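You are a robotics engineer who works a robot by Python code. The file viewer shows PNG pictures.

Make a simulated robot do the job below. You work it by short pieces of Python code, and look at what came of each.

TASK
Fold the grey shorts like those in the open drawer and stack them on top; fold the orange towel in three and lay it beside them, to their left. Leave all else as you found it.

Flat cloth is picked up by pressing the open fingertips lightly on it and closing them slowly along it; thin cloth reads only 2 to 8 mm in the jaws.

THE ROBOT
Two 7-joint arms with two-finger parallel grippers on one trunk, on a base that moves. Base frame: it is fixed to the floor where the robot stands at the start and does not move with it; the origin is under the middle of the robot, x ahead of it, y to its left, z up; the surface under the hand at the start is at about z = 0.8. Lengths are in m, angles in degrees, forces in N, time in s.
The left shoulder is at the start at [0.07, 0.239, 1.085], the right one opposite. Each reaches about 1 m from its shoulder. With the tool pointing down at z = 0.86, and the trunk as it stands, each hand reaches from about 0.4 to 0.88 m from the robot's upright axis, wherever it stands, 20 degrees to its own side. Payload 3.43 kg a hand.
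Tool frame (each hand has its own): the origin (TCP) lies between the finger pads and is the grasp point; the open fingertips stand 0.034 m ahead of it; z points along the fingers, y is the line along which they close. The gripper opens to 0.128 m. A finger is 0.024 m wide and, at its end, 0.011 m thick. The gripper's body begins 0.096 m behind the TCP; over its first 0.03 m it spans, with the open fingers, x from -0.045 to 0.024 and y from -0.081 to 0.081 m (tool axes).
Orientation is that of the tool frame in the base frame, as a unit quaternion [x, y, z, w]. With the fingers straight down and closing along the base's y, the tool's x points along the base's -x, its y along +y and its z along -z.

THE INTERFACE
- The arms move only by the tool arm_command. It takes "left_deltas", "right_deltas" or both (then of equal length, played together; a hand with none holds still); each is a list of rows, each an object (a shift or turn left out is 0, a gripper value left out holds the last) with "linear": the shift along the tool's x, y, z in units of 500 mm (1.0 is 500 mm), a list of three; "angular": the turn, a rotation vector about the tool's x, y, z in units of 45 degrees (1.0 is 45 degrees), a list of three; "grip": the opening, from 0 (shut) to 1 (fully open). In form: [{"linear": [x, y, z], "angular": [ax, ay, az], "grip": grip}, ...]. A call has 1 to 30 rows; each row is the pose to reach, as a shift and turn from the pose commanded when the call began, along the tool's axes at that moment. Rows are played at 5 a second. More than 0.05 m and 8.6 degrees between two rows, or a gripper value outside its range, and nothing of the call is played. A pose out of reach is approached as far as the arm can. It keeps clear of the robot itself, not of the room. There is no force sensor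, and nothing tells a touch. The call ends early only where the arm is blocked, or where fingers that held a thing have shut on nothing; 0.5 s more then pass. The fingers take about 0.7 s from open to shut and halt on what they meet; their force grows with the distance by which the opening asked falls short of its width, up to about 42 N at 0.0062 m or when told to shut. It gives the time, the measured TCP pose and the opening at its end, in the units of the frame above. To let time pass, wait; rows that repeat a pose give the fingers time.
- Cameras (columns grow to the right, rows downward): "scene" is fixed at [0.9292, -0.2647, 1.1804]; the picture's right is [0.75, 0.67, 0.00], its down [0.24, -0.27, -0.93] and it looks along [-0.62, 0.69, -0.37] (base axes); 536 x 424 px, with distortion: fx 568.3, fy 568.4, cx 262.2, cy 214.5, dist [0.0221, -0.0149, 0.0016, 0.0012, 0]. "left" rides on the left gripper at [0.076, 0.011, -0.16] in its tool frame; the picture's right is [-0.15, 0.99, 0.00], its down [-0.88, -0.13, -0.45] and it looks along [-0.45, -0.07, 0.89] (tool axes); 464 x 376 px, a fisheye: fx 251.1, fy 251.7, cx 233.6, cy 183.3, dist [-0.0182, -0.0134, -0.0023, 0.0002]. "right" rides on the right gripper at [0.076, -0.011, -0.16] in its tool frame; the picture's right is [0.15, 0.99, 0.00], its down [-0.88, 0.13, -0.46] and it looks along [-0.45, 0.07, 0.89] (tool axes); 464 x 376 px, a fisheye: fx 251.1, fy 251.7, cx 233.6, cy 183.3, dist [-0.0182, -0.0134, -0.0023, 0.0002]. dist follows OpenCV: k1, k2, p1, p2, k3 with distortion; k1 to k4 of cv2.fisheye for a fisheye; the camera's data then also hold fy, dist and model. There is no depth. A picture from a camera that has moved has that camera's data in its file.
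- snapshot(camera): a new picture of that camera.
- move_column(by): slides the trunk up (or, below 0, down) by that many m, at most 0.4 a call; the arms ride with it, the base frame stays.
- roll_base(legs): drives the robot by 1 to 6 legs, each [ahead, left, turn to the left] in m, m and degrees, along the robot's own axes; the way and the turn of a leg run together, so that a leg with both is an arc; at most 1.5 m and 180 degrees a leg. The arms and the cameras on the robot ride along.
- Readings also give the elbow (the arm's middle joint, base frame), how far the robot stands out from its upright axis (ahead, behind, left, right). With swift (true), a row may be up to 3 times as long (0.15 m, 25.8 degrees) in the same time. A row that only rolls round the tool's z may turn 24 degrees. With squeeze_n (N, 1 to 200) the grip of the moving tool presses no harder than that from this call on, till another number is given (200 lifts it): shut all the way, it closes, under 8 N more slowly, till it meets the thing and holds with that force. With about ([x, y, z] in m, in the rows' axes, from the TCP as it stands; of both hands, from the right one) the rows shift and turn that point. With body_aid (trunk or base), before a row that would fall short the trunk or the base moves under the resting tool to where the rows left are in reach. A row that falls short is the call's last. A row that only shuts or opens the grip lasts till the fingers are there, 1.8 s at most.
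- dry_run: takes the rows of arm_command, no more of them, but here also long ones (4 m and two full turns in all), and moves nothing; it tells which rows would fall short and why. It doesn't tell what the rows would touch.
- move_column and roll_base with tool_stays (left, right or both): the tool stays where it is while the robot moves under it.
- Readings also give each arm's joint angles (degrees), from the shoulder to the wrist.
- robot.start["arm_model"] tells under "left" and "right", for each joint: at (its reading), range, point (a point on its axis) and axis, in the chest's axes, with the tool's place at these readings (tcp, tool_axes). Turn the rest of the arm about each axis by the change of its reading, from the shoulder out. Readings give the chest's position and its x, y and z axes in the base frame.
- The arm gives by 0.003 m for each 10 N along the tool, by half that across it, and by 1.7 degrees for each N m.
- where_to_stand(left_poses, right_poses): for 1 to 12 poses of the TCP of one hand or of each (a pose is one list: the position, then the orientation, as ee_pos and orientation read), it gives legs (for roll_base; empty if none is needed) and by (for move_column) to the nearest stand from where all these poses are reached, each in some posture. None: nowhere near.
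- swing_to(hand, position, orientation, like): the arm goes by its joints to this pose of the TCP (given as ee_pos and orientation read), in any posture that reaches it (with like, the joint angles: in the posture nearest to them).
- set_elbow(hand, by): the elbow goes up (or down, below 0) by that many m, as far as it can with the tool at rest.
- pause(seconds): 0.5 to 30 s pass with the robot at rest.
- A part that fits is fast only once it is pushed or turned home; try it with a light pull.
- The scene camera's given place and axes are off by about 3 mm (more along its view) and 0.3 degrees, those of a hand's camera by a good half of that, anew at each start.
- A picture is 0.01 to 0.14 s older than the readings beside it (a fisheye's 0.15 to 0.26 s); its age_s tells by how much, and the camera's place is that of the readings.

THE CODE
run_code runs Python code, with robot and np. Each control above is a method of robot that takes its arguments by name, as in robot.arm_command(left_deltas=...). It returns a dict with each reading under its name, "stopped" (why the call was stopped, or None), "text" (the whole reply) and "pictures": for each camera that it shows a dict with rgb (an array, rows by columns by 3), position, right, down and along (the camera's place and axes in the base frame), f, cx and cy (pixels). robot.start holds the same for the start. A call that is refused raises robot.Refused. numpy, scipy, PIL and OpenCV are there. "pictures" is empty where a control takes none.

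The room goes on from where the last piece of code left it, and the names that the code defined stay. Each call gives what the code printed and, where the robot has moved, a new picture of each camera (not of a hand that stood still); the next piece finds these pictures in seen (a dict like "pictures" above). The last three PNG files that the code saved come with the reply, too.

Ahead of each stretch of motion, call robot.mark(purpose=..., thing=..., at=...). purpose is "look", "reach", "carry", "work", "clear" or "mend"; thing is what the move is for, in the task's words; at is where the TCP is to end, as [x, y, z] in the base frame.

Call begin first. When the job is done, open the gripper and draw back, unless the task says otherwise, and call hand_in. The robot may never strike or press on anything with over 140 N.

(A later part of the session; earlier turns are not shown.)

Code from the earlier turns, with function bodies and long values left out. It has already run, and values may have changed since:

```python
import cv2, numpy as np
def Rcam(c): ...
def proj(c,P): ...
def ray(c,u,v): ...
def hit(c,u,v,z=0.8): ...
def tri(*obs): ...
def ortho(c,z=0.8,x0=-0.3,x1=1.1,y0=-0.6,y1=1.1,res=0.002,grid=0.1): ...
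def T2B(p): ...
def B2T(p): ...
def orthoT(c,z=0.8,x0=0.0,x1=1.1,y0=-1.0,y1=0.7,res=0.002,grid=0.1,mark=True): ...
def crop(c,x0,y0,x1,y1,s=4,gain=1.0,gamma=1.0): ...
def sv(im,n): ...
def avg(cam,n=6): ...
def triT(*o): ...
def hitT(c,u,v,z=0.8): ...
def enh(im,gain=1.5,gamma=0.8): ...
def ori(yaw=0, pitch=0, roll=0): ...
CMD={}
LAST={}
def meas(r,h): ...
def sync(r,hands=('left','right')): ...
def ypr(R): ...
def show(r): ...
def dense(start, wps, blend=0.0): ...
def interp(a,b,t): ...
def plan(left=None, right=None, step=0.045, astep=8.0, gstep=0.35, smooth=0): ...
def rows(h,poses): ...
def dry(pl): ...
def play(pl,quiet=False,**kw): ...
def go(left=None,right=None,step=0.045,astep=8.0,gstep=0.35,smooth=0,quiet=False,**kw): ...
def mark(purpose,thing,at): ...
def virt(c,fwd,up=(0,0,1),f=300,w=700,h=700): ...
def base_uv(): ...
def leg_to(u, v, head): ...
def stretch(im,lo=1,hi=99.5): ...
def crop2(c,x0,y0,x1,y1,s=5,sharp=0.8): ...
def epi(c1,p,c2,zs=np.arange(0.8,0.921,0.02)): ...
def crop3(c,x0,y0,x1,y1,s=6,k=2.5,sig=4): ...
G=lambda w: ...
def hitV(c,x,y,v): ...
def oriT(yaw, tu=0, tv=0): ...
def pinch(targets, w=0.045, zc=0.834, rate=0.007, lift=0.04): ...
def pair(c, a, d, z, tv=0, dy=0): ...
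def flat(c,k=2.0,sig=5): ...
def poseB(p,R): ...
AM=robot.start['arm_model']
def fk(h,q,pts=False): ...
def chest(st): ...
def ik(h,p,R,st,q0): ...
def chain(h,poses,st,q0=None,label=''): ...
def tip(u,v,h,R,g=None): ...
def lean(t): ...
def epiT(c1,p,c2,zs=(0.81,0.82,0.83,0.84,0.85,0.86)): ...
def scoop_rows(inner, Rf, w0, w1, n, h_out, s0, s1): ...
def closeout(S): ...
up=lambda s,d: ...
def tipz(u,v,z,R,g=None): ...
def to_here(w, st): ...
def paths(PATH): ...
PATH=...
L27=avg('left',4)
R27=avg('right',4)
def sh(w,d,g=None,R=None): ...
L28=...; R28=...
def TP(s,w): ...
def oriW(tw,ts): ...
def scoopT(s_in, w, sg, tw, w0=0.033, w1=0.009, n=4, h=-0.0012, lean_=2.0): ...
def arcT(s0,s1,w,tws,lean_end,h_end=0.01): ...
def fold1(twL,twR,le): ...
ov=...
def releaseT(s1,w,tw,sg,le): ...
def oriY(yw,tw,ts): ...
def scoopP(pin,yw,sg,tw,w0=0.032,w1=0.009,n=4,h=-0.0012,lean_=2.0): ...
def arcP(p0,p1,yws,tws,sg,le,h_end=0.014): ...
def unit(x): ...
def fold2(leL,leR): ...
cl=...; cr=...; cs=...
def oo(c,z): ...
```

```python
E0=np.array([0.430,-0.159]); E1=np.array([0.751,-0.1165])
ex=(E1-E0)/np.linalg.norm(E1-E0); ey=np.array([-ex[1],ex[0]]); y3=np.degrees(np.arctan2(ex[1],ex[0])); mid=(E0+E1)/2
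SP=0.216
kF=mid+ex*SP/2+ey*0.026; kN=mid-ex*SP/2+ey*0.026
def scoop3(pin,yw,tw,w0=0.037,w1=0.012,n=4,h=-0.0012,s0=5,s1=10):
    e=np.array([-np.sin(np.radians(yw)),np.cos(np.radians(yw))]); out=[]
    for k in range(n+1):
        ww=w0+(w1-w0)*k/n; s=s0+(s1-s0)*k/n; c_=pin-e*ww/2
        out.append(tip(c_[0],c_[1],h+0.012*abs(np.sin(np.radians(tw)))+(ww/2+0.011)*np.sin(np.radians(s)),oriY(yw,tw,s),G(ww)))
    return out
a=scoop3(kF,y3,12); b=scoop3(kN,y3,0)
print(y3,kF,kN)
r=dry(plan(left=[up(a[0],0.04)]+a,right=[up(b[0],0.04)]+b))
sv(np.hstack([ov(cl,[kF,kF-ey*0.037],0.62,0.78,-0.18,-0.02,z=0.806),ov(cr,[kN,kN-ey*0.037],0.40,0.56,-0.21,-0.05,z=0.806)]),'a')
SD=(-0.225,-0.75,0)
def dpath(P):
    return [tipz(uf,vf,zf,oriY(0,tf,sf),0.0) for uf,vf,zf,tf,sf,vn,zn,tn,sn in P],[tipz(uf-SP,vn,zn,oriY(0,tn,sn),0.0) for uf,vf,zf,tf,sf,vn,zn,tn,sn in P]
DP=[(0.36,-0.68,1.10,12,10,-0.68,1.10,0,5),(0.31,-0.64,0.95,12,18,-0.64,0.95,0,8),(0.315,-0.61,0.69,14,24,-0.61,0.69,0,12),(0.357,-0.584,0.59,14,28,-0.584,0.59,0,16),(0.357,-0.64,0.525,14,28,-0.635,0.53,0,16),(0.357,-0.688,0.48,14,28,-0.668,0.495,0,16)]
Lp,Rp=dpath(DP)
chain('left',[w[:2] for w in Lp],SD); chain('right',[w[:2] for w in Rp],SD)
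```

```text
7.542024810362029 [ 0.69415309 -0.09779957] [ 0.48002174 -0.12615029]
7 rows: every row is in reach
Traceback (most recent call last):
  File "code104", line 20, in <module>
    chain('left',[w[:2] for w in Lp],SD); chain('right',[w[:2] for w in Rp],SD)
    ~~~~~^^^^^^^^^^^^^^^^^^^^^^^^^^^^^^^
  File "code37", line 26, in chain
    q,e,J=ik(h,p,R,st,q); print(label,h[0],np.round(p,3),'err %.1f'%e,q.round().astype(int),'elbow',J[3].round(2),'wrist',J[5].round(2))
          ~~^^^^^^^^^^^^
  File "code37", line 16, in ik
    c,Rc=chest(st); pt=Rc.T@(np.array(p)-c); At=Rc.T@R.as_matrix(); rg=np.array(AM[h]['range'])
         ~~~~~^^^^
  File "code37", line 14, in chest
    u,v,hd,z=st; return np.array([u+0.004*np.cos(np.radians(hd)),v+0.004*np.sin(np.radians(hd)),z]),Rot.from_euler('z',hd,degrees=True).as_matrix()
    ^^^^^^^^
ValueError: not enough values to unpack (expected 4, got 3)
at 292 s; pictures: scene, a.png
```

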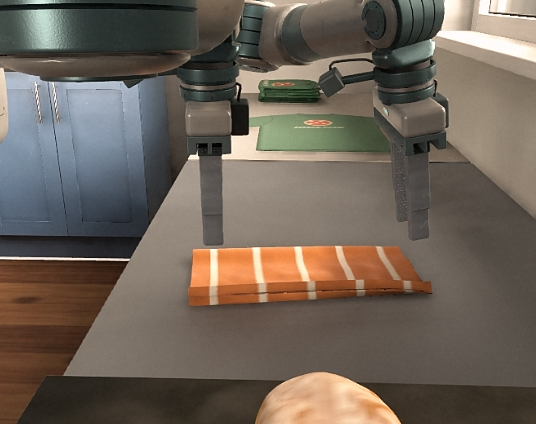

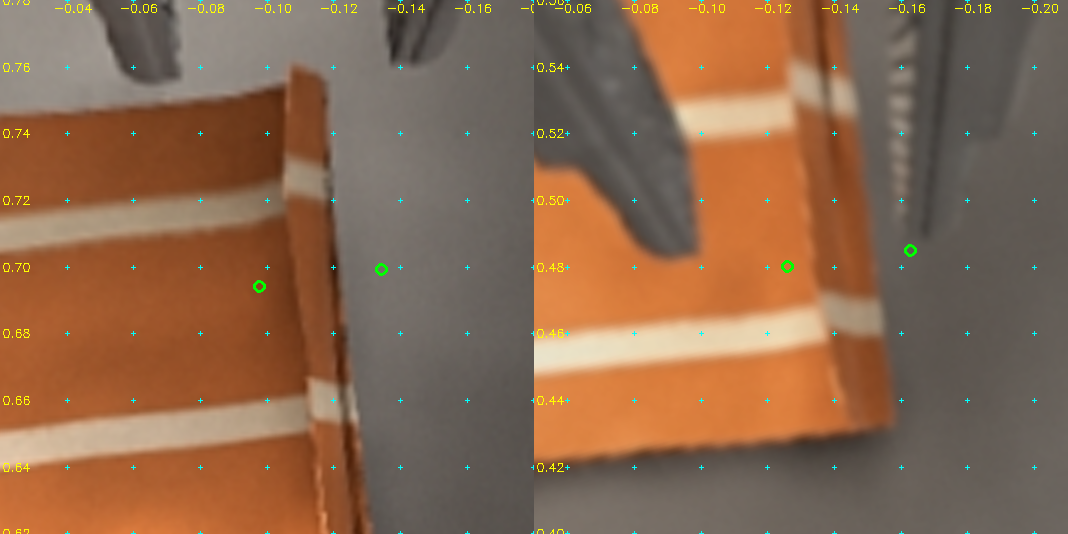

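```python
kF=kF+ey*0.003; kN=kN+ey*0.002
a=scoop3(kF,y3,12); b=scoop3(kN,y3,0)
for SD in ((-0.225,-0.75,0,1.172),(-0.225,-0.70,0,1.172)):
    print(SD)
    chain('left',[w[:2] for w in Lp],SD); chain('right',[w[:2] for w in Rp],SD)
print(AM['left']['range'],AM['right']['range'])
```

```text
(-0.225, -0.75, 0, 1.172)
 l [ 0.353 -0.686  1.133] err 0.0 [ 102   19  -77  101   92 -113   83] elbow [ 0.25 -0.41  1.27] wrist [ 0.3  -0.73  1.36]
 l [ 0.303 -0.651  0.982] err 0.0 [  91   22  -87  117   82 -112   95] elbow [ 0.26 -0.39  1.18] wrist [ 0.26 -0.72  1.2 ]
 l [ 0.307 -0.624  0.72 ] err 0.0 [  72   19 -107  106   55  -98   96] elbow [ 0.24 -0.4   1.04] wrist [ 0.26 -0.72  0.93]
 l [ 0.35  -0.6    0.619] err 0.0 [  66   15 -111   86   49  -89   89] elbow [ 0.22 -0.43  0.99] wrist [ 0.3  -0.71  0.82]
 l [ 0.35  -0.656  0.554] err 0.0 [  59    6 -112   70   48  -84   87] elbow [ 0.21 -0.5   0.94] wrist [ 0.3  -0.77  0.76]
 l [ 0.35  -0.704  0.509] err 0.0 [  54   -4 -112   53   47  -79   83] elbow [ 0.18 -0.57  0.91] wrist [ 0.3  -0.81  0.71]
 r [ 0.144 -0.683  1.134] err 0.0 [115   9 -82 118 -64  85 -70] elbow [ 0.23 -1.03  1.36] wrist [ 0.14 -0.7   1.37]
 r [ 0.094 -0.645  0.984] err 0.0 [103   1 -92 128 -86  74 -53] elbow [ 0.26 -0.97  1.27] wrist [ 0.09 -0.68  1.22]
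 r [ 0.099 -0.617  0.723] err 0.0 [  75   -1 -115  116 -122   66  -54] elbow [ 0.26 -0.95  1.05] wrist [ 0.1  -0.67  0.95]
 r [ 0.141 -0.593  0.623] err 0.0 [  67   -1 -120   99 -127   53  -64] elbow [ 0.23 -0.95  0.99] wrist [ 0.14 -0.66  0.85]
 r [ 0.141 -0.644  0.563] err 0.0 [  62    4 -123   97 -133   48  -65] elbow [ 0.22 -0.99  0.96] wrist [ 0.14 -0.71  0.79]
 r [ 0.141 -0.677  0.528] err 0.0 [  60    7 -125   95 -136   45  -67] elbow [ 0.21 -1.02  0.94] wrist [ 0.14 -0.74  0.75]
(-0.225, -0.7, 0, 1.172)
 l [ 0.353 -0.686  1.133] err 0.0 [ 102   12  -77   97   91 -113   84] elbow [ 0.26 -0.4   1.27] wrist [ 0.3  -0.73  1.36]
 l [ 0.303 -0.651  0.982] err 0.0 [  91   15  -87  112   83 -112   97] elbow [ 0.27 -0.39  1.19] wrist [ 0.26 -0.72  1.2 ]
 l [ 0.307 -0.624  0.72 ] err 0.0 [  73   13 -107  101   57  -99   98] elbow [ 0.25 -0.4   1.04] wrist [ 0.26 -0.72  0.93]
 l [ 0.35  -0.6    0.619] err 0.0 [  66    9 -113   81   52  -89   90] elbow [ 0.23 -0.42  0.99] wrist [ 0.3  -0.71  0.82]
 l [ 0.35  -0.656  0.554] err 0.0 [  59   -1 -114   63   51  -84   87] elbow [ 0.21 -0.5   0.94] wrist [ 0.3  -0.77  0.76]
 l [ 0.35  -0.704  0.509] err 0.0 [  53  -12 -114   43   50  -78   81] elbow [ 0.17 -0.58  0.91] wrist [ 0.3  -0.81  0.71]
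 r [ 0.144 -0.683  1.134] err 0.0 [115  16 -82 123 -63  84 -72] elbow [ 0.22 -1.03  1.36] wrist [ 0.14 -0.7   1.37]
 r [ 0.094 -0.645  0.984] err 0.0 [102   8 -92 135 -86  75 -53] elbow [ 0.26 -0.97  1.26] wrist [ 0.09 -0.68  1.22]
 r [ 0.099 -0.617  0.723] err 0.0 [  74    5 -115  122 -125   67  -54] elbow [ 0.26 -0.95  1.04] wrist [ 0.1  -0.67  0.95]
 r [ 0.141 -0.593  0.623] err 0.0 [  67    5 -119  105 -130   54  -64] elbow [ 0.23 -0.95  0.99] wrist [ 0.14 -0.66  0.85]
 r [ 0.141 -0.644  0.563] err 0.0 [  62   11 -123  102 -136   48  -67] elbow [ 0.21 -0.99  0.96] wrist [ 0.14 -0.71  0.79]
 r [ 0.141 -0.677  0.528] err 0.0 [  60   14 -125   99 -139   44  -68] elbow [ 0.2  -1.02  0.94] wrist [ 0.14 -0.74  0.75]
[[-66.0, 170.0], [-23.0, 147.0], [-147.0, 147.0], [2.0, 144.0], [-164.0, 164.0], [-115.0, 115.0], [-172.0, 172.0]] [[-66.0, 170.0], [-23.0, 147.0], [-147.0, 147.0], [2.0, 144.0], [-164.0, 164.0], [-115.0, 115.0], [-172.0, 172.0]]
at 292 s; pictures: none, as the robot has not moved
```

```python
def trial(sp,tf,sf,tn,sn,dv=0,dz=0):
    L=[tipz(0.62,-0.02,0.92,oriY(0,tf,sf),0.0)]; R_=[tipz(0.62-sp,-0.02+dv,0.92+dz,oriY(0,tn,sn),0.0)]
    pl=plan(left=L,right=R_)
    r=robot.dry_run(**{h+'_deltas':rows(h,pl[h]) for h in pl}); print((sp,tf,sf,tn,sn,dv,dz),r['text'][:200])
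for sp in (0.216,0.20,0.18,0.16,0.14):
    trial(sp,15,14,0,14)
for sp in (0.216,0.20,0.18,0.16):
    trial(sp,15,14,0,28,0.02,0.015)
```

```text
(0.216, 15, 14, 0, 14, 0, 0) every row is in reach
(0.2, 15, 14, 0, 14, 0, 0) every row is in reach
(0.18, 15, 14, 0, 14, 0, 0) every row is in reach
(0.16, 15, 14, 0, 14, 0, 0) every row is in reach
(0.14, 15, 14, 0, 14, 0, 0) every row is in reach
(0.216, 15, 14, 0, 28, 0.02, 0.015) every row is in reach
(0.2, 15, 14, 0, 28, 0.02, 0.015) every row is in reach
(0.18, 15, 14, 0, 28, 0.02, 0.015) every row is in reach
(0.16, 15, 14, 0, 28, 0.02, 0.015) every row is in reach
at 292 s; pictures: scene
```

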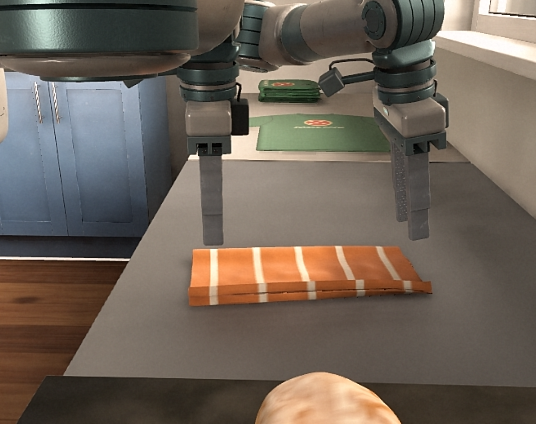

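```python
im=cv2.resize((255*(cs['rgb']/255.)**0.7).astype(np.uint8)[0:260,150:480],None,fx=3.5,fy=3.5,interpolation=cv2.INTER_CUBIC)
for h in ('left','right'):
    p,R=meas(LAST,h)
    for x in (-0.06,0,0.05,0.10):
        for z in (-0.096,-0.126,-0.16,-0.2,-0.24):
            U=proj(cs,T2B(p+R.apply([x,0,z])))
            cv2.drawMarker(im,(int((U[0]-150+0.5)*3.5),int((U[1]+0.5)*3.5)),(0,255,0),cv2.MARKER_CROSS,9,1)
    J=fk(h,np.array(LAST[h+'_joint angles']),True)[2]; c_,Rc=chest((*base_uv()[0],base_uv()[1],1.172)); W=J[5]@Rc.T+c_
    U=proj(cs,T2B(W)); print(h,R.inv().apply(W-p).round(3),U); cv2.circle(im,(int((U[0]-150+0.5)*3.5),int((U[1]+0.5)*3.5)),5,(255,0,0),2)
sv(im,'a')
```

```text
left [ 0.004 -0.002 -0.242] [402.06744715   1.70324397]
right [ 0.006 -0.003 -0.24 ] [200.11901933  -1.33837362]
at 292 s; pictures: a.png
```

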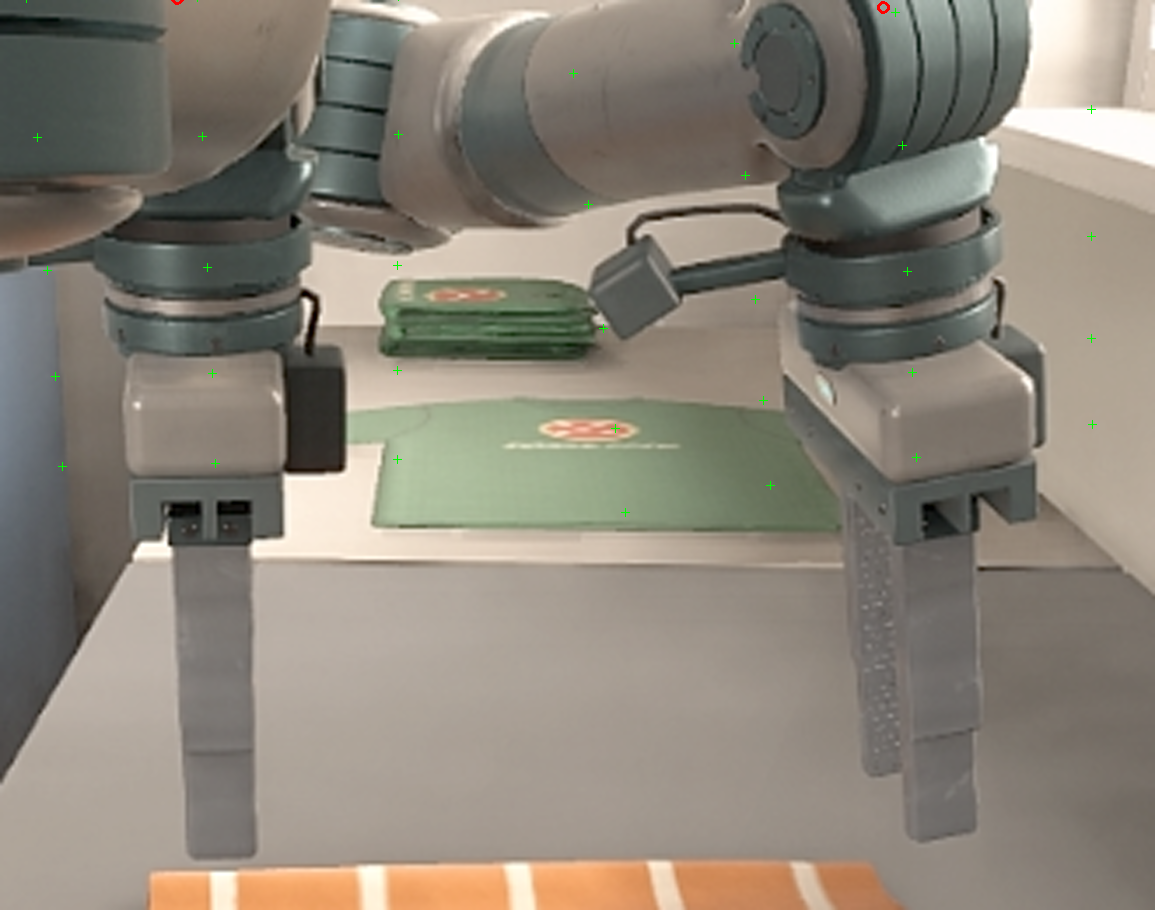

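```python
mark('reach','orange towel, folded',a[-1][0])
r=go(left=[up(a[0],0.035),up(a[0],0.012),a[0]],right=[up(b[0],0.035),up(b[0],0.012),b[0]],step=[0.035,0.025,0.012],quiet=True)
print({h:(meas(r,h)[0]-CMD[h][0]).round(4) for h in CMD})
cl0=robot.snapshot(camera='left')['pictures']['left']; cr0=robot.snapshot(camera='right')['pictures']['right']
r=closeout({'left':a,'right':b}); show(r)
cs=avg('scene'); cl=avg('left'); cr=avg('right')
sv(np.vstack([np.hstack([crop(cl0,170,60,330,190,3),crop(cr0,170,60,330,190,3)]),np.hstack([crop(cl,170,60,330,190,3),crop(cr,170,60,330,190,3)])]),'a')
sv(crop(cs,160,190,460,330,3),'b')
```

```text
{'left': array([0.0003, 0.0021, 0.001 ]), 'right': array([0.0004, 0.0017, 0.0012])}
t=295.2 stopped=None
 left: p=[ 0.6879 -0.1056  0.8375] ypr=[ 7.3 12.1 10. ] gap=0.0062 elbow=[0.49 0.15 1.07] q=[75, -1, -82, 69, 59, -98, 76]
 right: p=[ 0.4823 -0.1344  0.8362] ypr=[ 7.6 -0.1 10.1] gap=0.0028 elbow=[ 0.44 -0.51  1.13] q=[84, 34, -100, 122, -100, 72, -99]
 base uv=[ 0.003 -0.054] head=0.0 chest z=1.1724
at 295 s; pictures: scene, right, left, a.png, b.png
```

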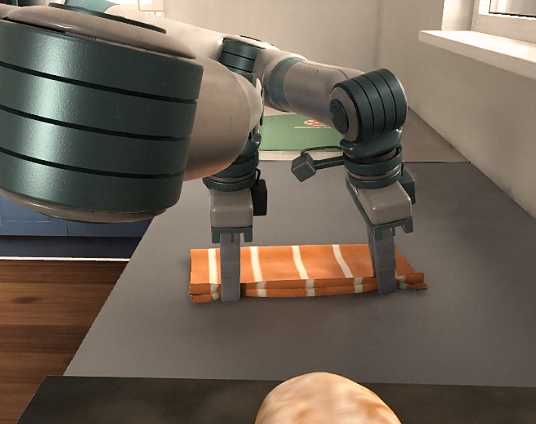

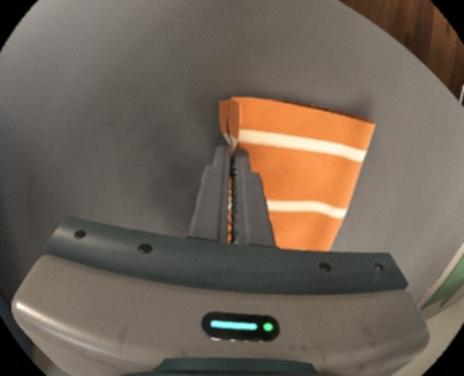

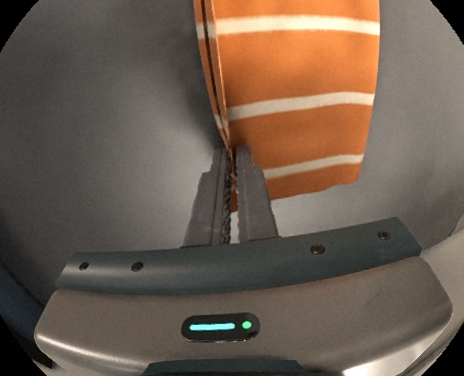

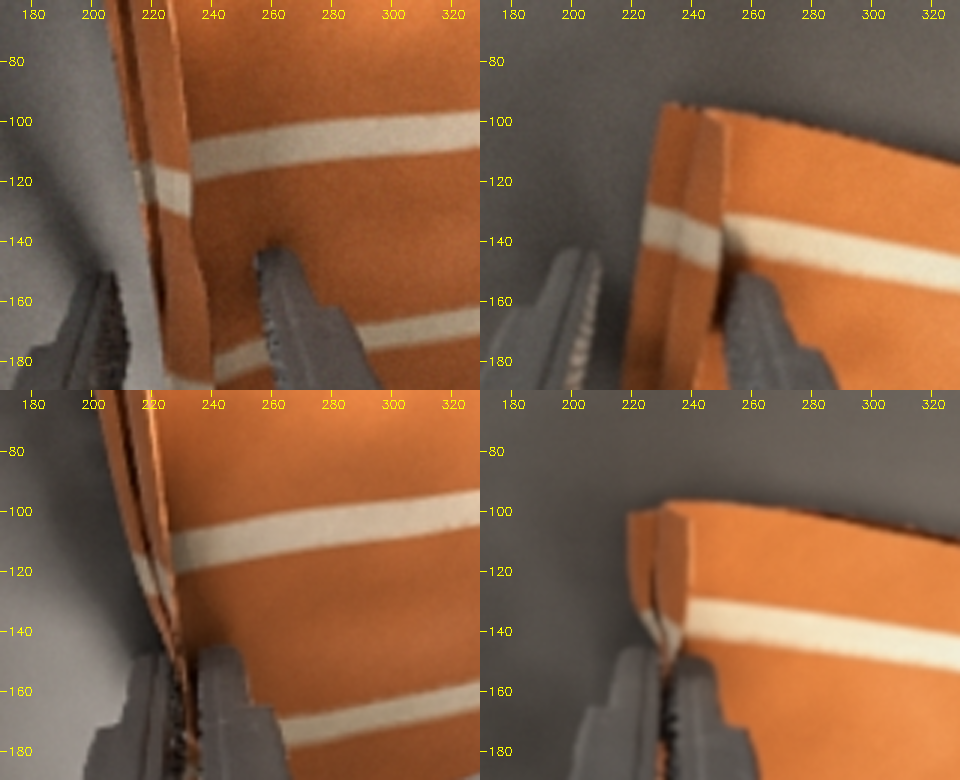

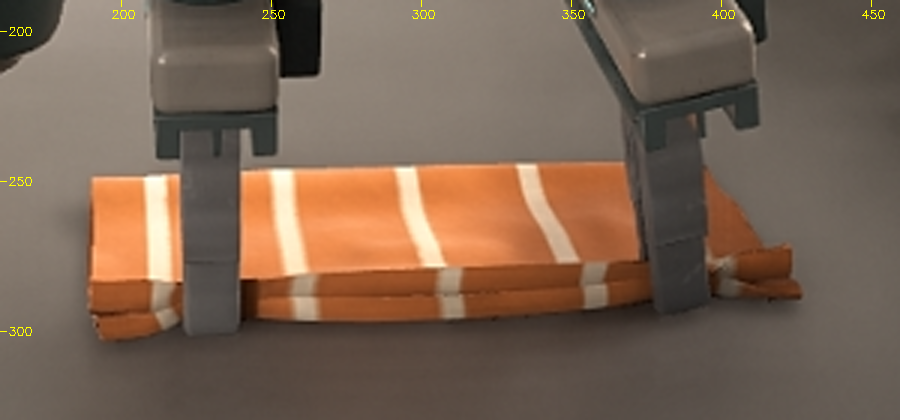

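```python
gF=kF-ey*0.003; gN=kN-ey*0.003
L=[tip(*(gF+ey*0.004),0.03,oriY(y3,12,10),0.0),tip(*(gF+ey*0.02),0.075,oriY(y3,12,10),0.0)]
R_=[tip(*(gN+ey*0.004),0.03,oriY(y3,0,10),0.0),tip(*(gN+ey*0.02),0.075,oriY(y3,0,10),0.0)]
mark('carry','orange towel, folded',L[-1][0])
r=go(left=L,right=R_,step=[0.015,0.025])
cs=avg('scene'); cl=avg('left'); cr=avg('right')
sv(crop(cs,160,160,460,330,3),'b')
```

```text
t=297.1 stopped=None
 left: p=[ 0.6853 -0.0828  0.907 ] ypr=[ 7.4 12.1 10.1] gap=0.0062 elbow=[0.5  0.18 1.1 ] q=[80, 3, -80, 75, 63, -104, 77]
 right: p=[ 0.4792 -0.1121  0.9086] ypr=[ 7.6 -0.1 10.1] gap=0.0028 elbow=[ 0.46 -0.49  1.17] q=[90, 32, -95, 123, -92, 76, -96]
 base uv=[ 0.003 -0.054] head=0.0 chest z=1.1724
at 297 s; pictures: scene, right, left, b.png
```

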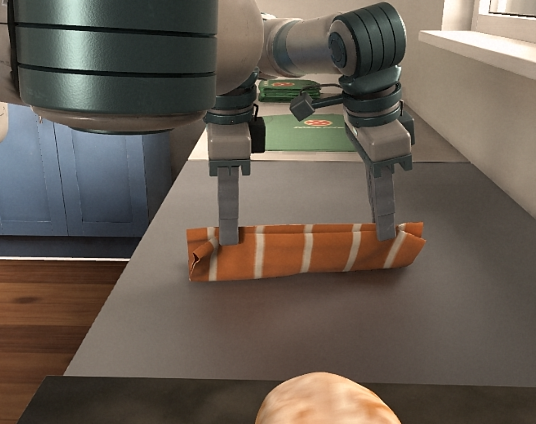

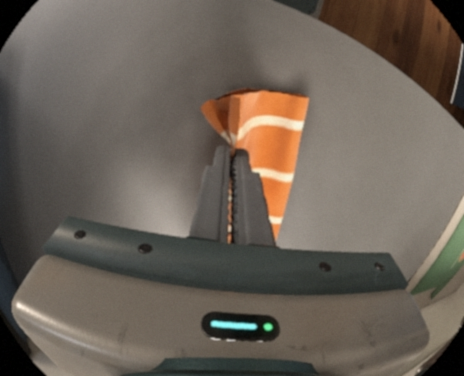

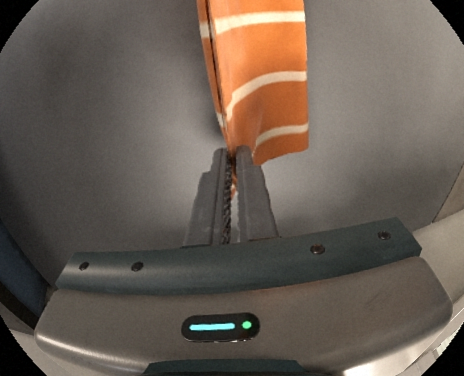

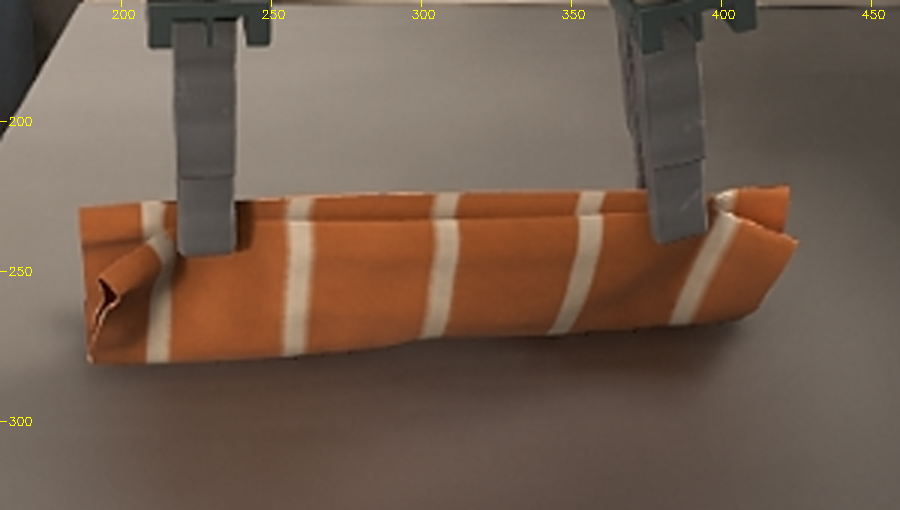

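```python
SD=(-0.225,-0.75,0,1.172)
SPm=float(np.linalg.norm(gF-gN)); print(SPm)
CARRY=(0.315,-0.665,1.06,12,12,-0.665,1.06,0,10)
Lc,Rc_=dpath([CARRY])
L=[tip(*(gF+ey*0.05-ex*0.01),0.14,oriY(y3,12,10),0.0),to_here(Lc[0],SD)]
R_=[tip(*(gN+ey*0.05-ex*0.01),0.14,oriY(y3,0,10),0.0),to_here(Rc_[0],SD)]
pl=plan(left=L,right=R_,step=0.03,smooth=2)
r=dry(pl)
if 'short' not in r['text']:
    mark('carry','orange towel, folded',L[-1][0])
    play(pl)
    cs=avg('scene'); cl=avg('left'); cr=avg('right')
    sv(crop(cs,60,0,360,200,3),'b')
```

```text
0.21600231480241128
11 rows: every row is in reach
t=300.7 stopped=None
 left: p=[0.5352 0.0251 1.0924] ypr=[-0.1 12.1 12.1] gap=0.0062 elbow=[0.45 0.31 1.33] q=[112, 21, -93, 113, 99, -99, 91]
 right: p=[0.3267 0.0254 1.0941] ypr=[ 0.2 -0.3 10.1] gap=0.0028 elbow=[ 0.47 -0.32  1.33] q=[111, 8, -80, 128, -71, 78, -58]
 base uv=[ 0.003 -0.054] head=0.0 chest z=1.1717
at 303 s; pictures: scene, right, left, b.png
```

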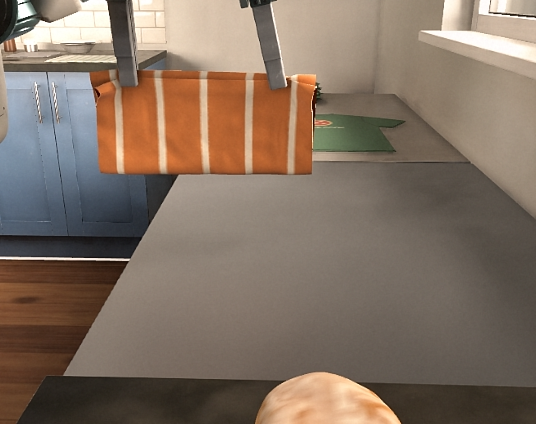

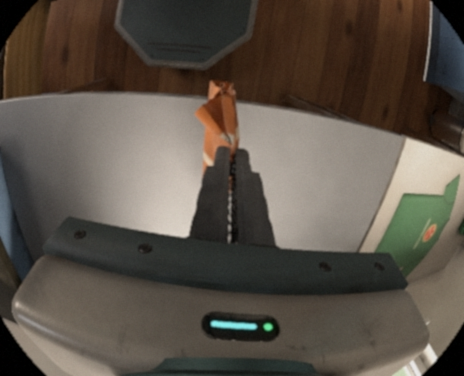

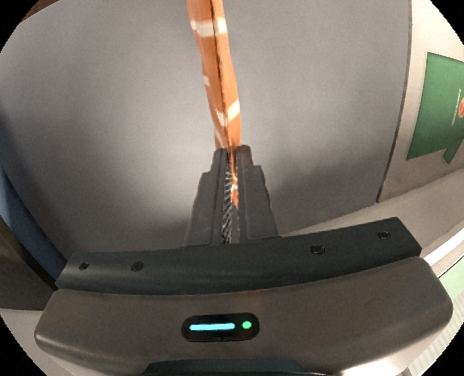

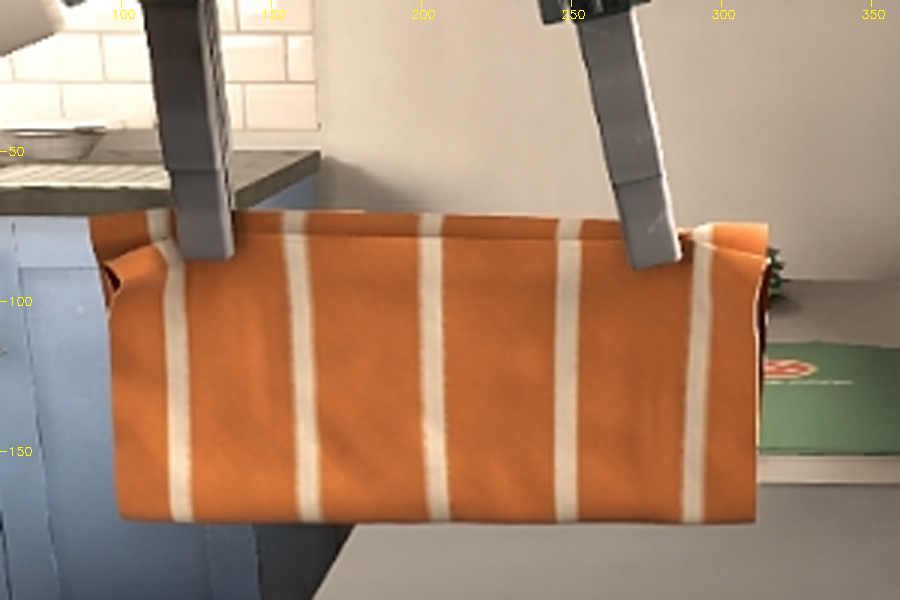

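```python
for x,y in ((99,173),(311,173.5),(89.5,72),(315.5,74),(205,71),(205,78.5),(130,86),(278,88)):
    print((x,y),hitV(cs,x,y,0.034) if True else 0)
mark('carry','orange towel, folded',Lc[0][0])
l1=leg_to(-0.225,-0.2,0); l2=[0,-0.55,0]
r=robot.roll_base(legs=[l1,l2]); sync(r); show(r)
for h in CMD: CMD[h]=(CMD[h][0],CMD[h][1],0.0)
cl=avg('left'); cr=avg('right'); Ld1,Rd1=cl,cr
```

```text
(99, 173) [0.264 0.034 0.919]
(311, 173.5) [0.59  0.034 0.922]
(89.5, 72) [0.266 0.034 1.072]
(315.5, 74) [0.592 0.034 1.07 ]
(205, 71) [0.434 0.034 1.074]
(205, 78.5) [0.433 0.034 1.063]
(130, 86) [0.323 0.034 1.052]
(278, 88) [0.539 0.034 1.05 ]
t=308.2 stopped=None
 left: p=[ 0.3086 -0.6721  1.0925] ypr=[-0.  12.1 11.9] gap=0.0062 elbow=[ 0.23 -0.39  1.33] q=[112, 21, -93, 113, 99, -99, 91]
 right: p=[ 0.1    -0.671   1.0937] ypr=[ 0.2 -0.3 10.1] gap=0.0028 elbow=[ 0.24 -1.02  1.33] q=[111, 8, -80, 128, -71, 78, -58]
 base uv=[-0.225 -0.752] head=0.0 chest z=1.1717
at 310 s; pictures: scene, right, left
```

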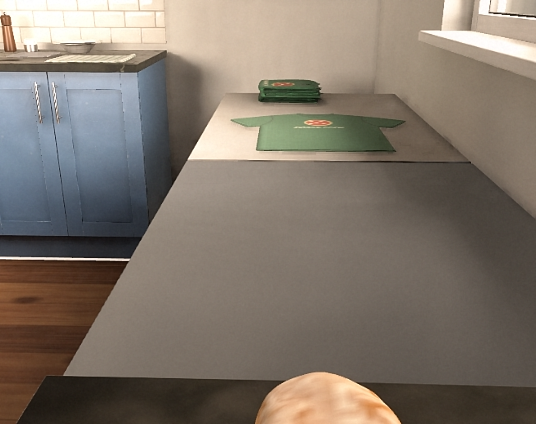

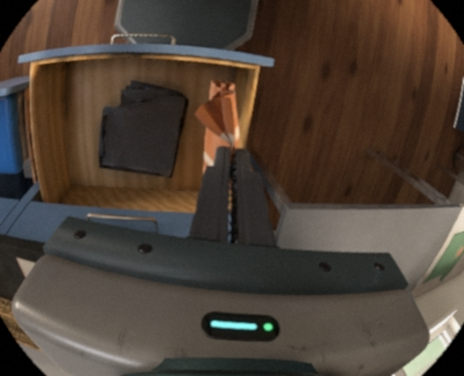

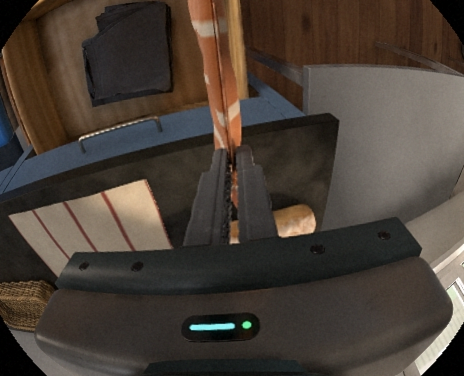

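```python
def overlay(c,segs,s=3,box=(0,0,464,260),gam=0.65):
    x0,y0,x1,y1=box
    im=cv2.resize((255*(c['rgb']/255.)**gam).astype(np.uint8)[y0:y1,x0:x1],None,fx=s,fy=s,interpolation=cv2.INTER_CUBIC)
    for p,q,col in segs:
        P=np.linspace(p,q,14); U=proj(c,T2B(P))
        for u_ in U:
            if np.all(np.isfinite(u_)): cv2.circle(im,(int((u_[0]-x0+0.5)*s),int((u_[1]-y0+0.5)*s)),1,col,-1)
    return im
g_,y_,c_=(0,255,0),(255,255,0),(0,255,255)
SEG=[((0.02,-0.565,0.452),(0.46,-0.565,0.452),g_),((0.02,-1.11,0.452),(0.46,-1.11,0.452),g_),((0.02,-0.565,0.452),(0.02,-1.11,0.452),g_),((0.46,-0.565,0.452),(0.46,-1.11,0.452),g_),
 ((0.02,-0.565,0.65),(0.40,-0.565,0.65),y_),((0.02,-1.11,0.65),(0.40,-1.11,0.65),y_),((0.02,-0.565,0.65),(0.02,-1.11,0.65),y_),((0.0,-0.54,0.70),(0.0,-1.13,0.70),c_),
 ((0.397,-0.54,0.70),(0.397,-1.13,0.70),c_),((0.357,-0.755,0.79),(0.357,-0.925,0.79),c_),((0.377,-0.458,0.918),(0.377,-1.1,0.918),c_),((0.145,-0.697,0.48),(0.41,-0.728,0.48),(255,0,255))]
sv(overlay(cr,SEG,4,(10,20,300,240)),'a'); sv(overlay(cl,SEG,4,(40,0,350,190)),'b')
ENT=[(0.312,-0.65,0.93,12,14,-0.65,0.93,0,12),(0.315,-0.63,0.76,13,16,-0.63,0.76,0,14)]
Le,Re=dpath(ENT)
r=dry(plan(left=Le,right=Re,step=0.035))
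```

```text
9 rows: every row is in reach
at 310 s; pictures: scene, a.png, b.png
```

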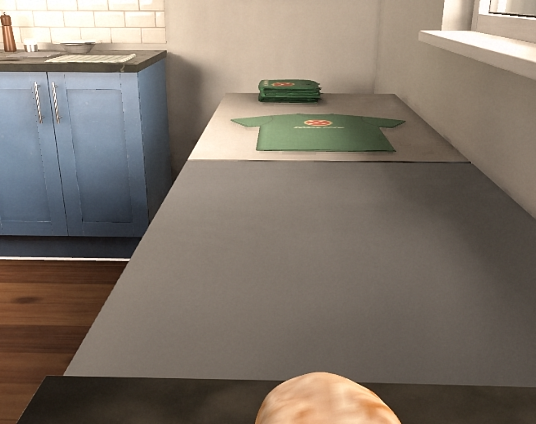

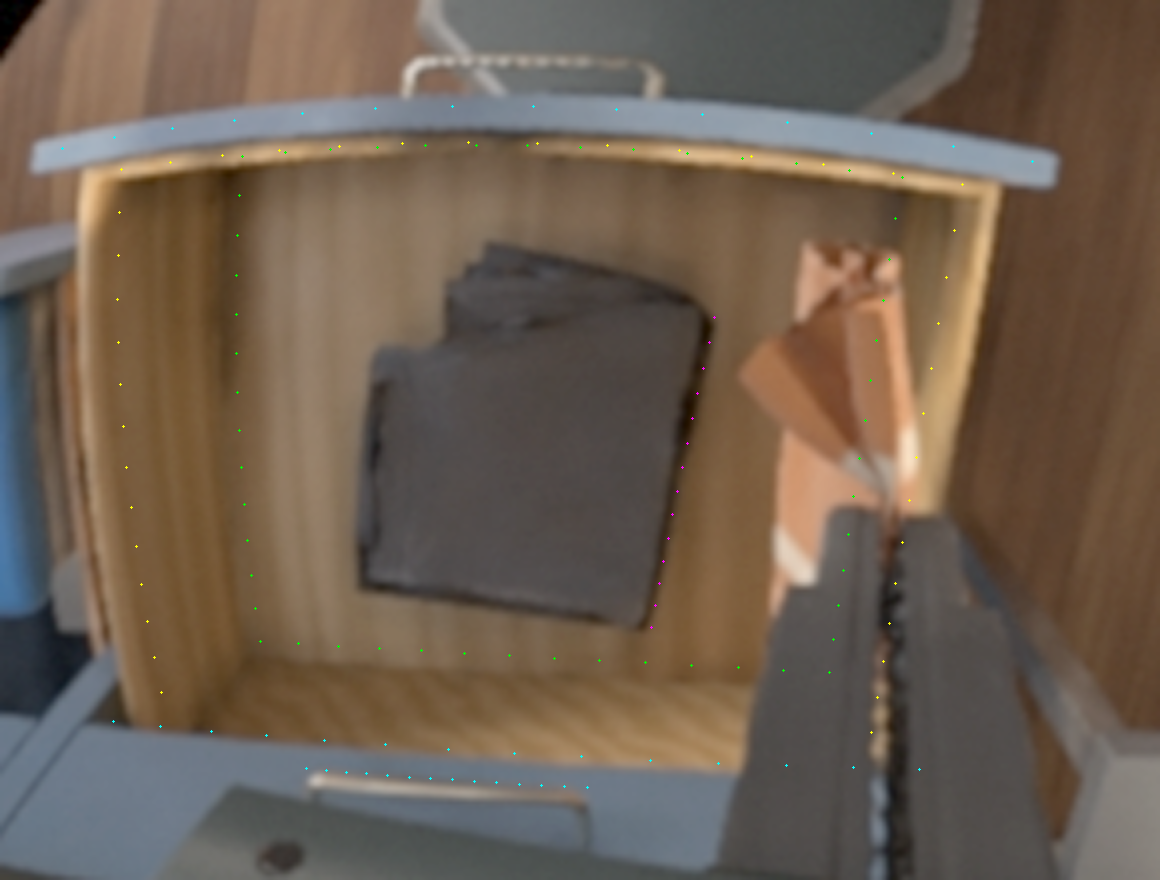

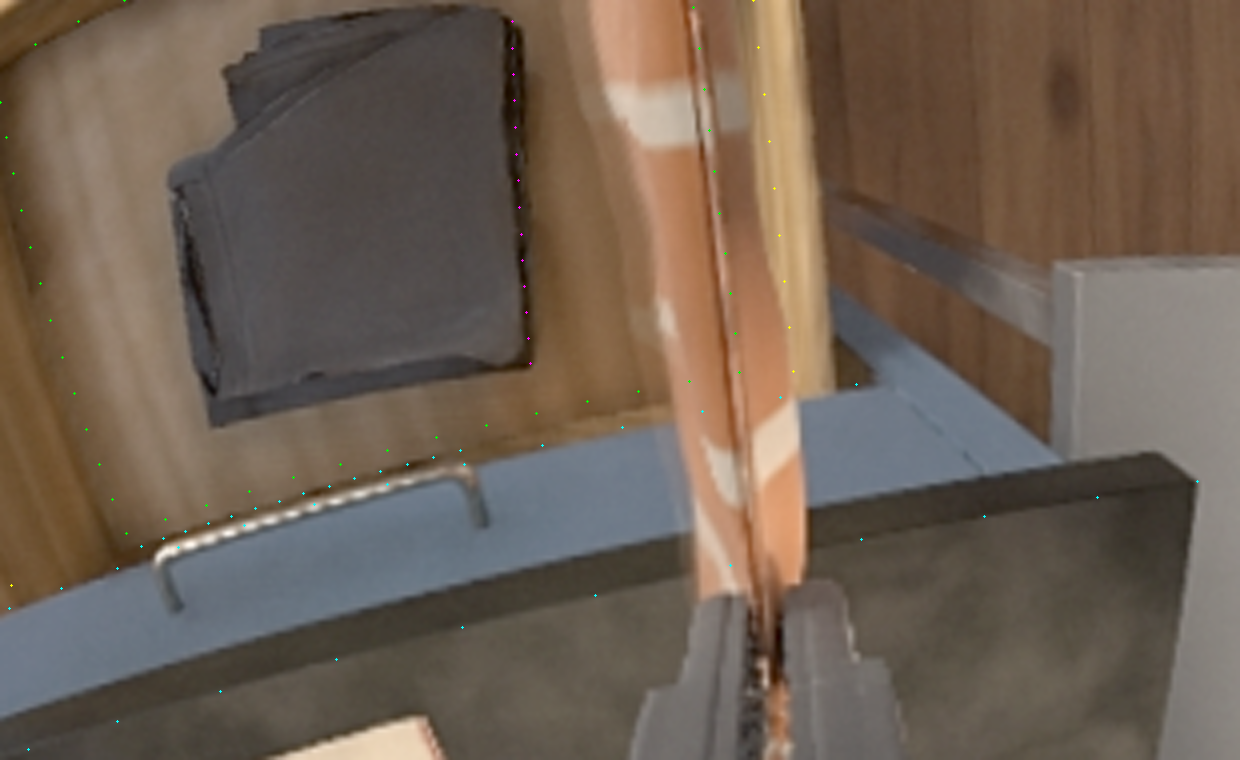

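```python
mark('carry','orange towel, folded',Le[-1][0])
r=go(left=Le,right=Re,step=0.035,smooth=1)
cl=avg('left'); cr=avg('right'); Ld2,Rd2=cl,cr
sv(overlay(cr,SEG,3,(0,0,400,260)),'a'); sv(overlay(cl,SEG,3,(40,0,440,240)),'b')
```

```text
t=313.5 stopped=None
 left: p=[ 0.3084 -0.6398  0.7916] ypr=[-0.1 12.8 16.2] gap=0.0062 elbow=[ 0.26 -0.39  1.14] q=[88, 20, -113, 114, 67, -87, 101]
 right: p=[ 0.1002 -0.6389  0.7929] ypr=[-0.1 -0.1 14.2] gap=0.0028 elbow=[ 0.27 -0.98  1.11] q=[83, 2, -111, 126, -118, 67, -49]
 base uv=[-0.225 -0.752] head=0.0 chest z=1.1711
at 314 s; pictures: scene, right, left, a.png, b.png
```

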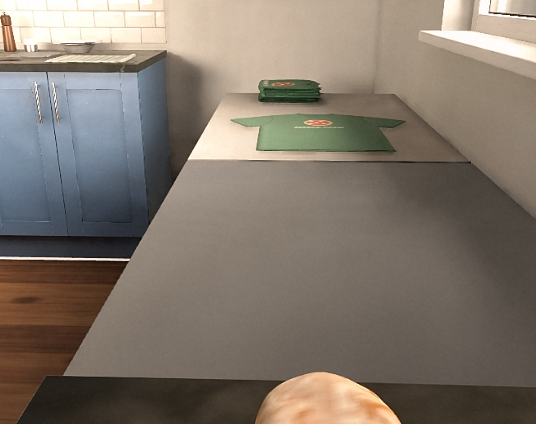

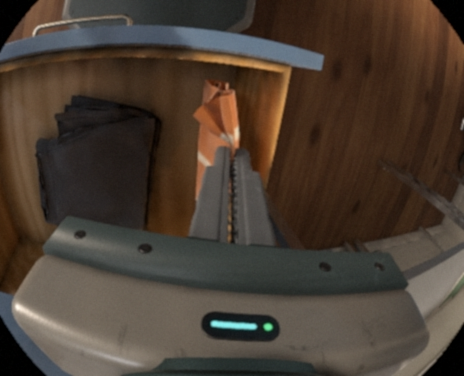

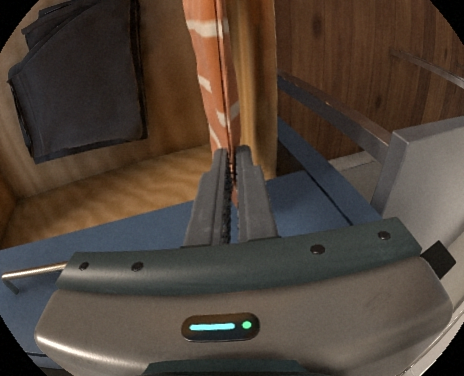

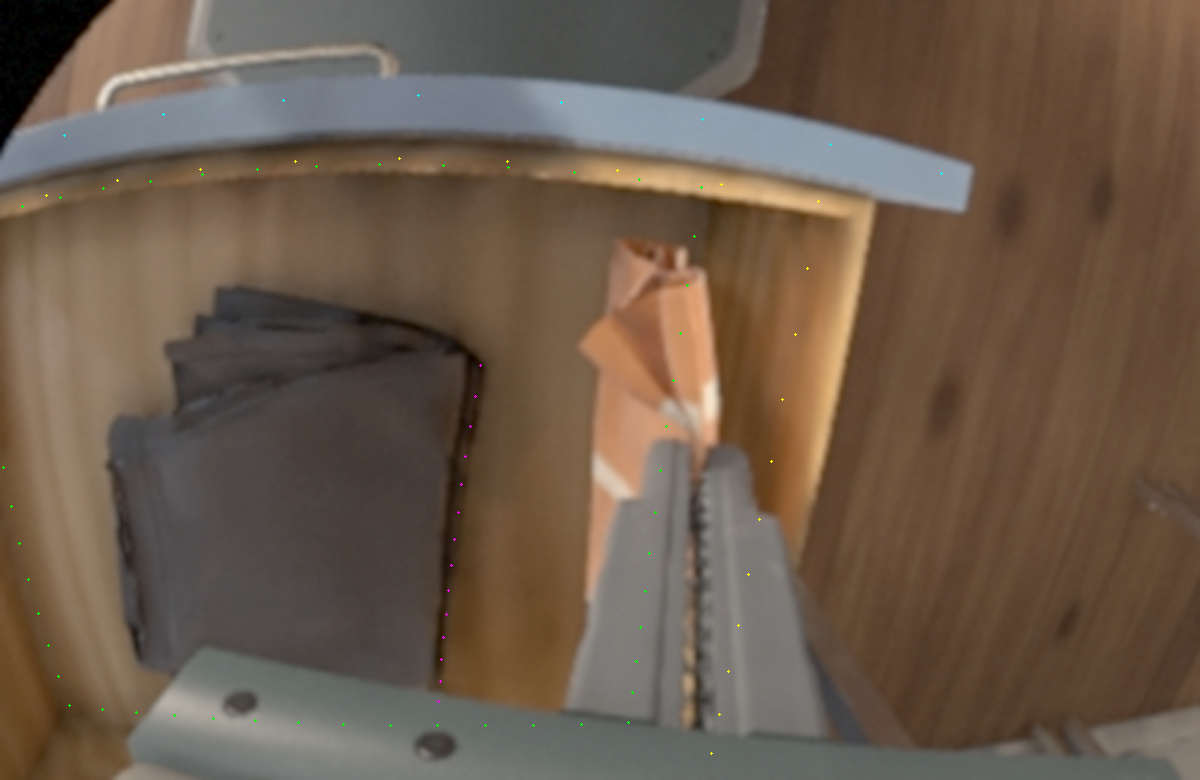

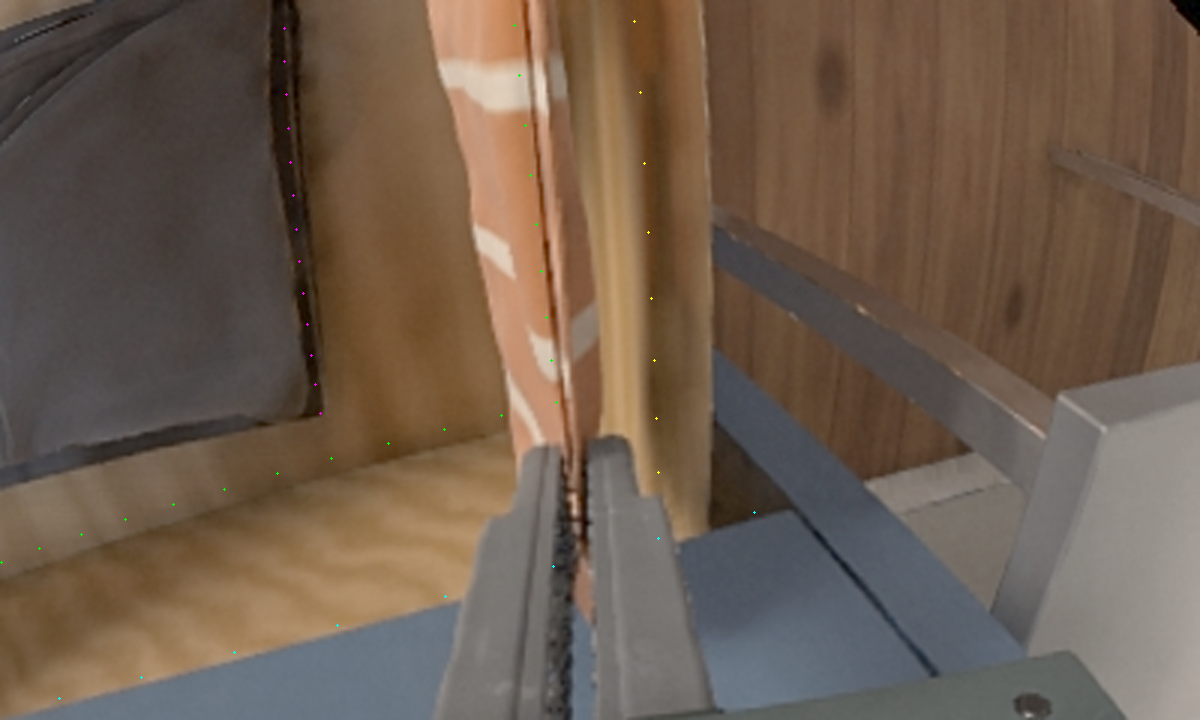

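```python
print('outer top',triT((Rd1,259.8,65.8),(Rd2,290.8,67.2)))
print('inner top',triT((Rd1,255.8,69),(Rd2,282.8,72.8)))
print('front panel corner',triT((Rd1,273.6,66.3),(Rd2,321,70)),triT((Rd1,274,58.5),(Rd2,323.5,55.5)))
for z in (0.44,0.452,0.465):
    print(z,'floor corner',hitT(Rd2,236.8,66,z),hitT(Rd2,234.5,85,z),hitT(Rd1,235,70,z),'stack near',hitT(Rd2,161,121,z+0.015),'far',hitT(Ld2,147,138.5,z+0.015))
for z in (0.63,0.65,0.67): print(z,'wall outer L',hitT(Ld2,276.5,100,z),hitT(Ld2,276,170,z),hitT(Ld1,246.5,80,z),'R',hitT(Rd2,274,160,z), 'inner R',hitT(Rd2,269,150,z))
print('stack far corner',triT((Ld2,147,138.5),(Ld1,173,91.5),(Rd1,171.5,176.5)))
print('stack near corner',triT((Rd2,161,121),(Rd1,188,98.5),(Ld1,170,5)))
sv(np.hstack([crop(dict(cr,rgb=enh(cr['rgb'])) if False else dict(cr,rgb=(255*(cr['rgb']/255.)**0.55).astype(np.uint8)),130,40,310,200,5)]),'a')
sv(np.hstack([oo(cl,0.452),oo(cr,0.452)]),'b')
```

```text
outer top (array([ 0.016, -0.543,  0.655]), array([0.0003, 0.0003]))
inner top (array([ 0.026, -0.549,  0.649]), array([0.0004, 0.0004]))
front panel corner (array([ 0.012, -0.52 ,  0.689]), array([0.0003, 0.0003])) (array([-0.006, -0.524,  0.695]), array([0., 0.]))
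0.44 floor corner [ 0.027 -0.554  0.44 ] [ 0.068 -0.552  0.44 ] [ 0.04 -0.56  0.44] stack near [ 0.15  -0.695  0.455] far [ 0.425 -0.73   0.455]
0.452 floor corner [ 0.027 -0.557  0.452] [ 0.067 -0.556  0.452] [ 0.04  -0.562  0.452] stack near [ 0.147 -0.695  0.467] far [ 0.419 -0.729  0.467]
0.465 floor corner [ 0.027 -0.56   0.465] [ 0.066 -0.559  0.465] [ 0.04  -0.564  0.465] stack near [ 0.144 -0.695  0.48 ] far [ 0.413 -0.727  0.48 ]
0.63 wall outer L [ 0.327 -0.528  0.63 ] [ 0.448 -0.527  0.63 ] [ 0.377 -0.535  0.63 ] R [ 0.154 -0.527  0.63 ] inner R [ 0.138 -0.538  0.63 ]
0.65 wall outer L [ 0.318 -0.538  0.65 ] [ 0.432 -0.537  0.65 ] [ 0.371 -0.541  0.65 ] R [ 0.145 -0.537  0.65 ] inner R [ 0.131 -0.548  0.65 ]
0.67 wall outer L [ 0.309 -0.547  0.67 ] [ 0.415 -0.547  0.67 ] [ 0.365 -0.546  0.67 ] R [ 0.137 -0.547  0.67 ] inner R [ 0.124 -0.557  0.67 ]
stack far corner (array([ 0.418, -0.729,  0.468]), array([0.001 , 0.0024, 0.0026]))
stack near corner (array([ 0.146, -0.694,  0.471]), array([0.0008, 0.0034, 0.004 ]))
at 314 s; pictures: a.png, b.png
```

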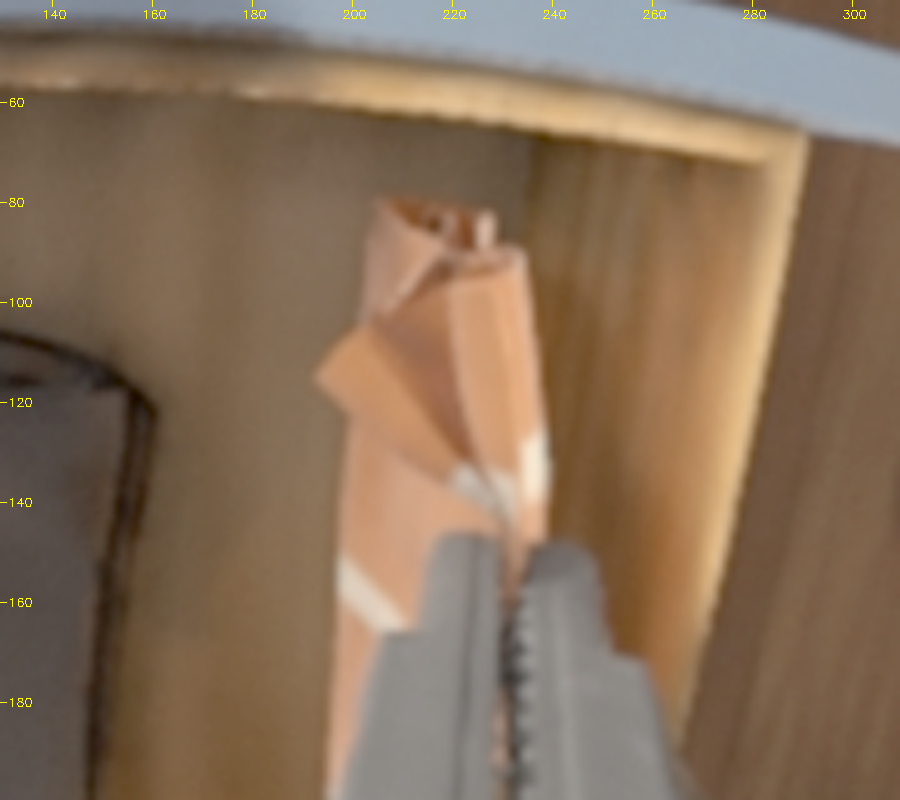

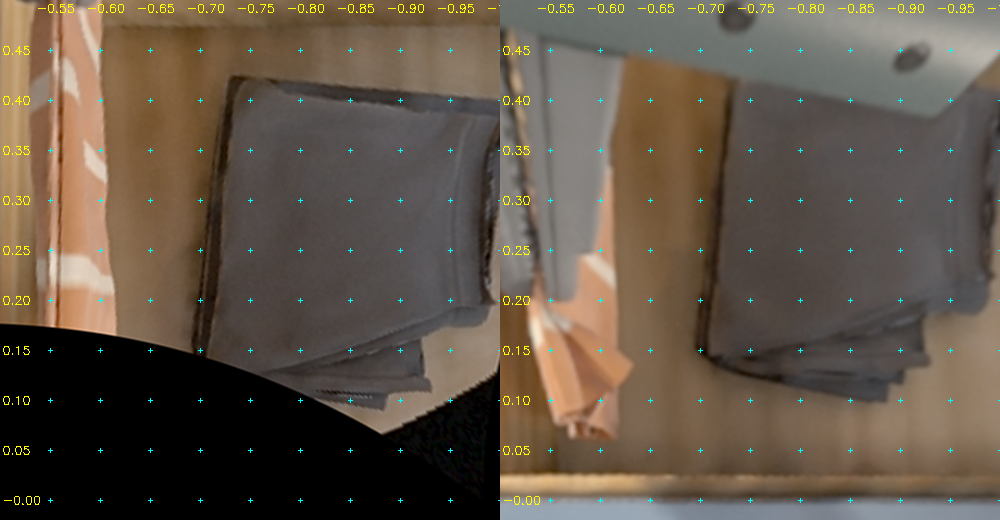

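```python
def o2(c,z,x0=0.0,x1=0.54,y0=-0.80,y1=-0.48): 
    im=orthoT(dict(c,rgb=(255*(c['rgb']/255.)**0.55).astype(np.uint8)),z,x0=x0,x1=x1,y0=y0,y1=y1,res=0.001,grid=0.05); return im
for n,z in (('a',0.452),('b',0.435)):
    sv(np.hstack([o2(c_,z) for c_ in (L27,R27,L28,Ld2)]),n)
```

```text
at 314 s; pictures: a.png, b.png
```

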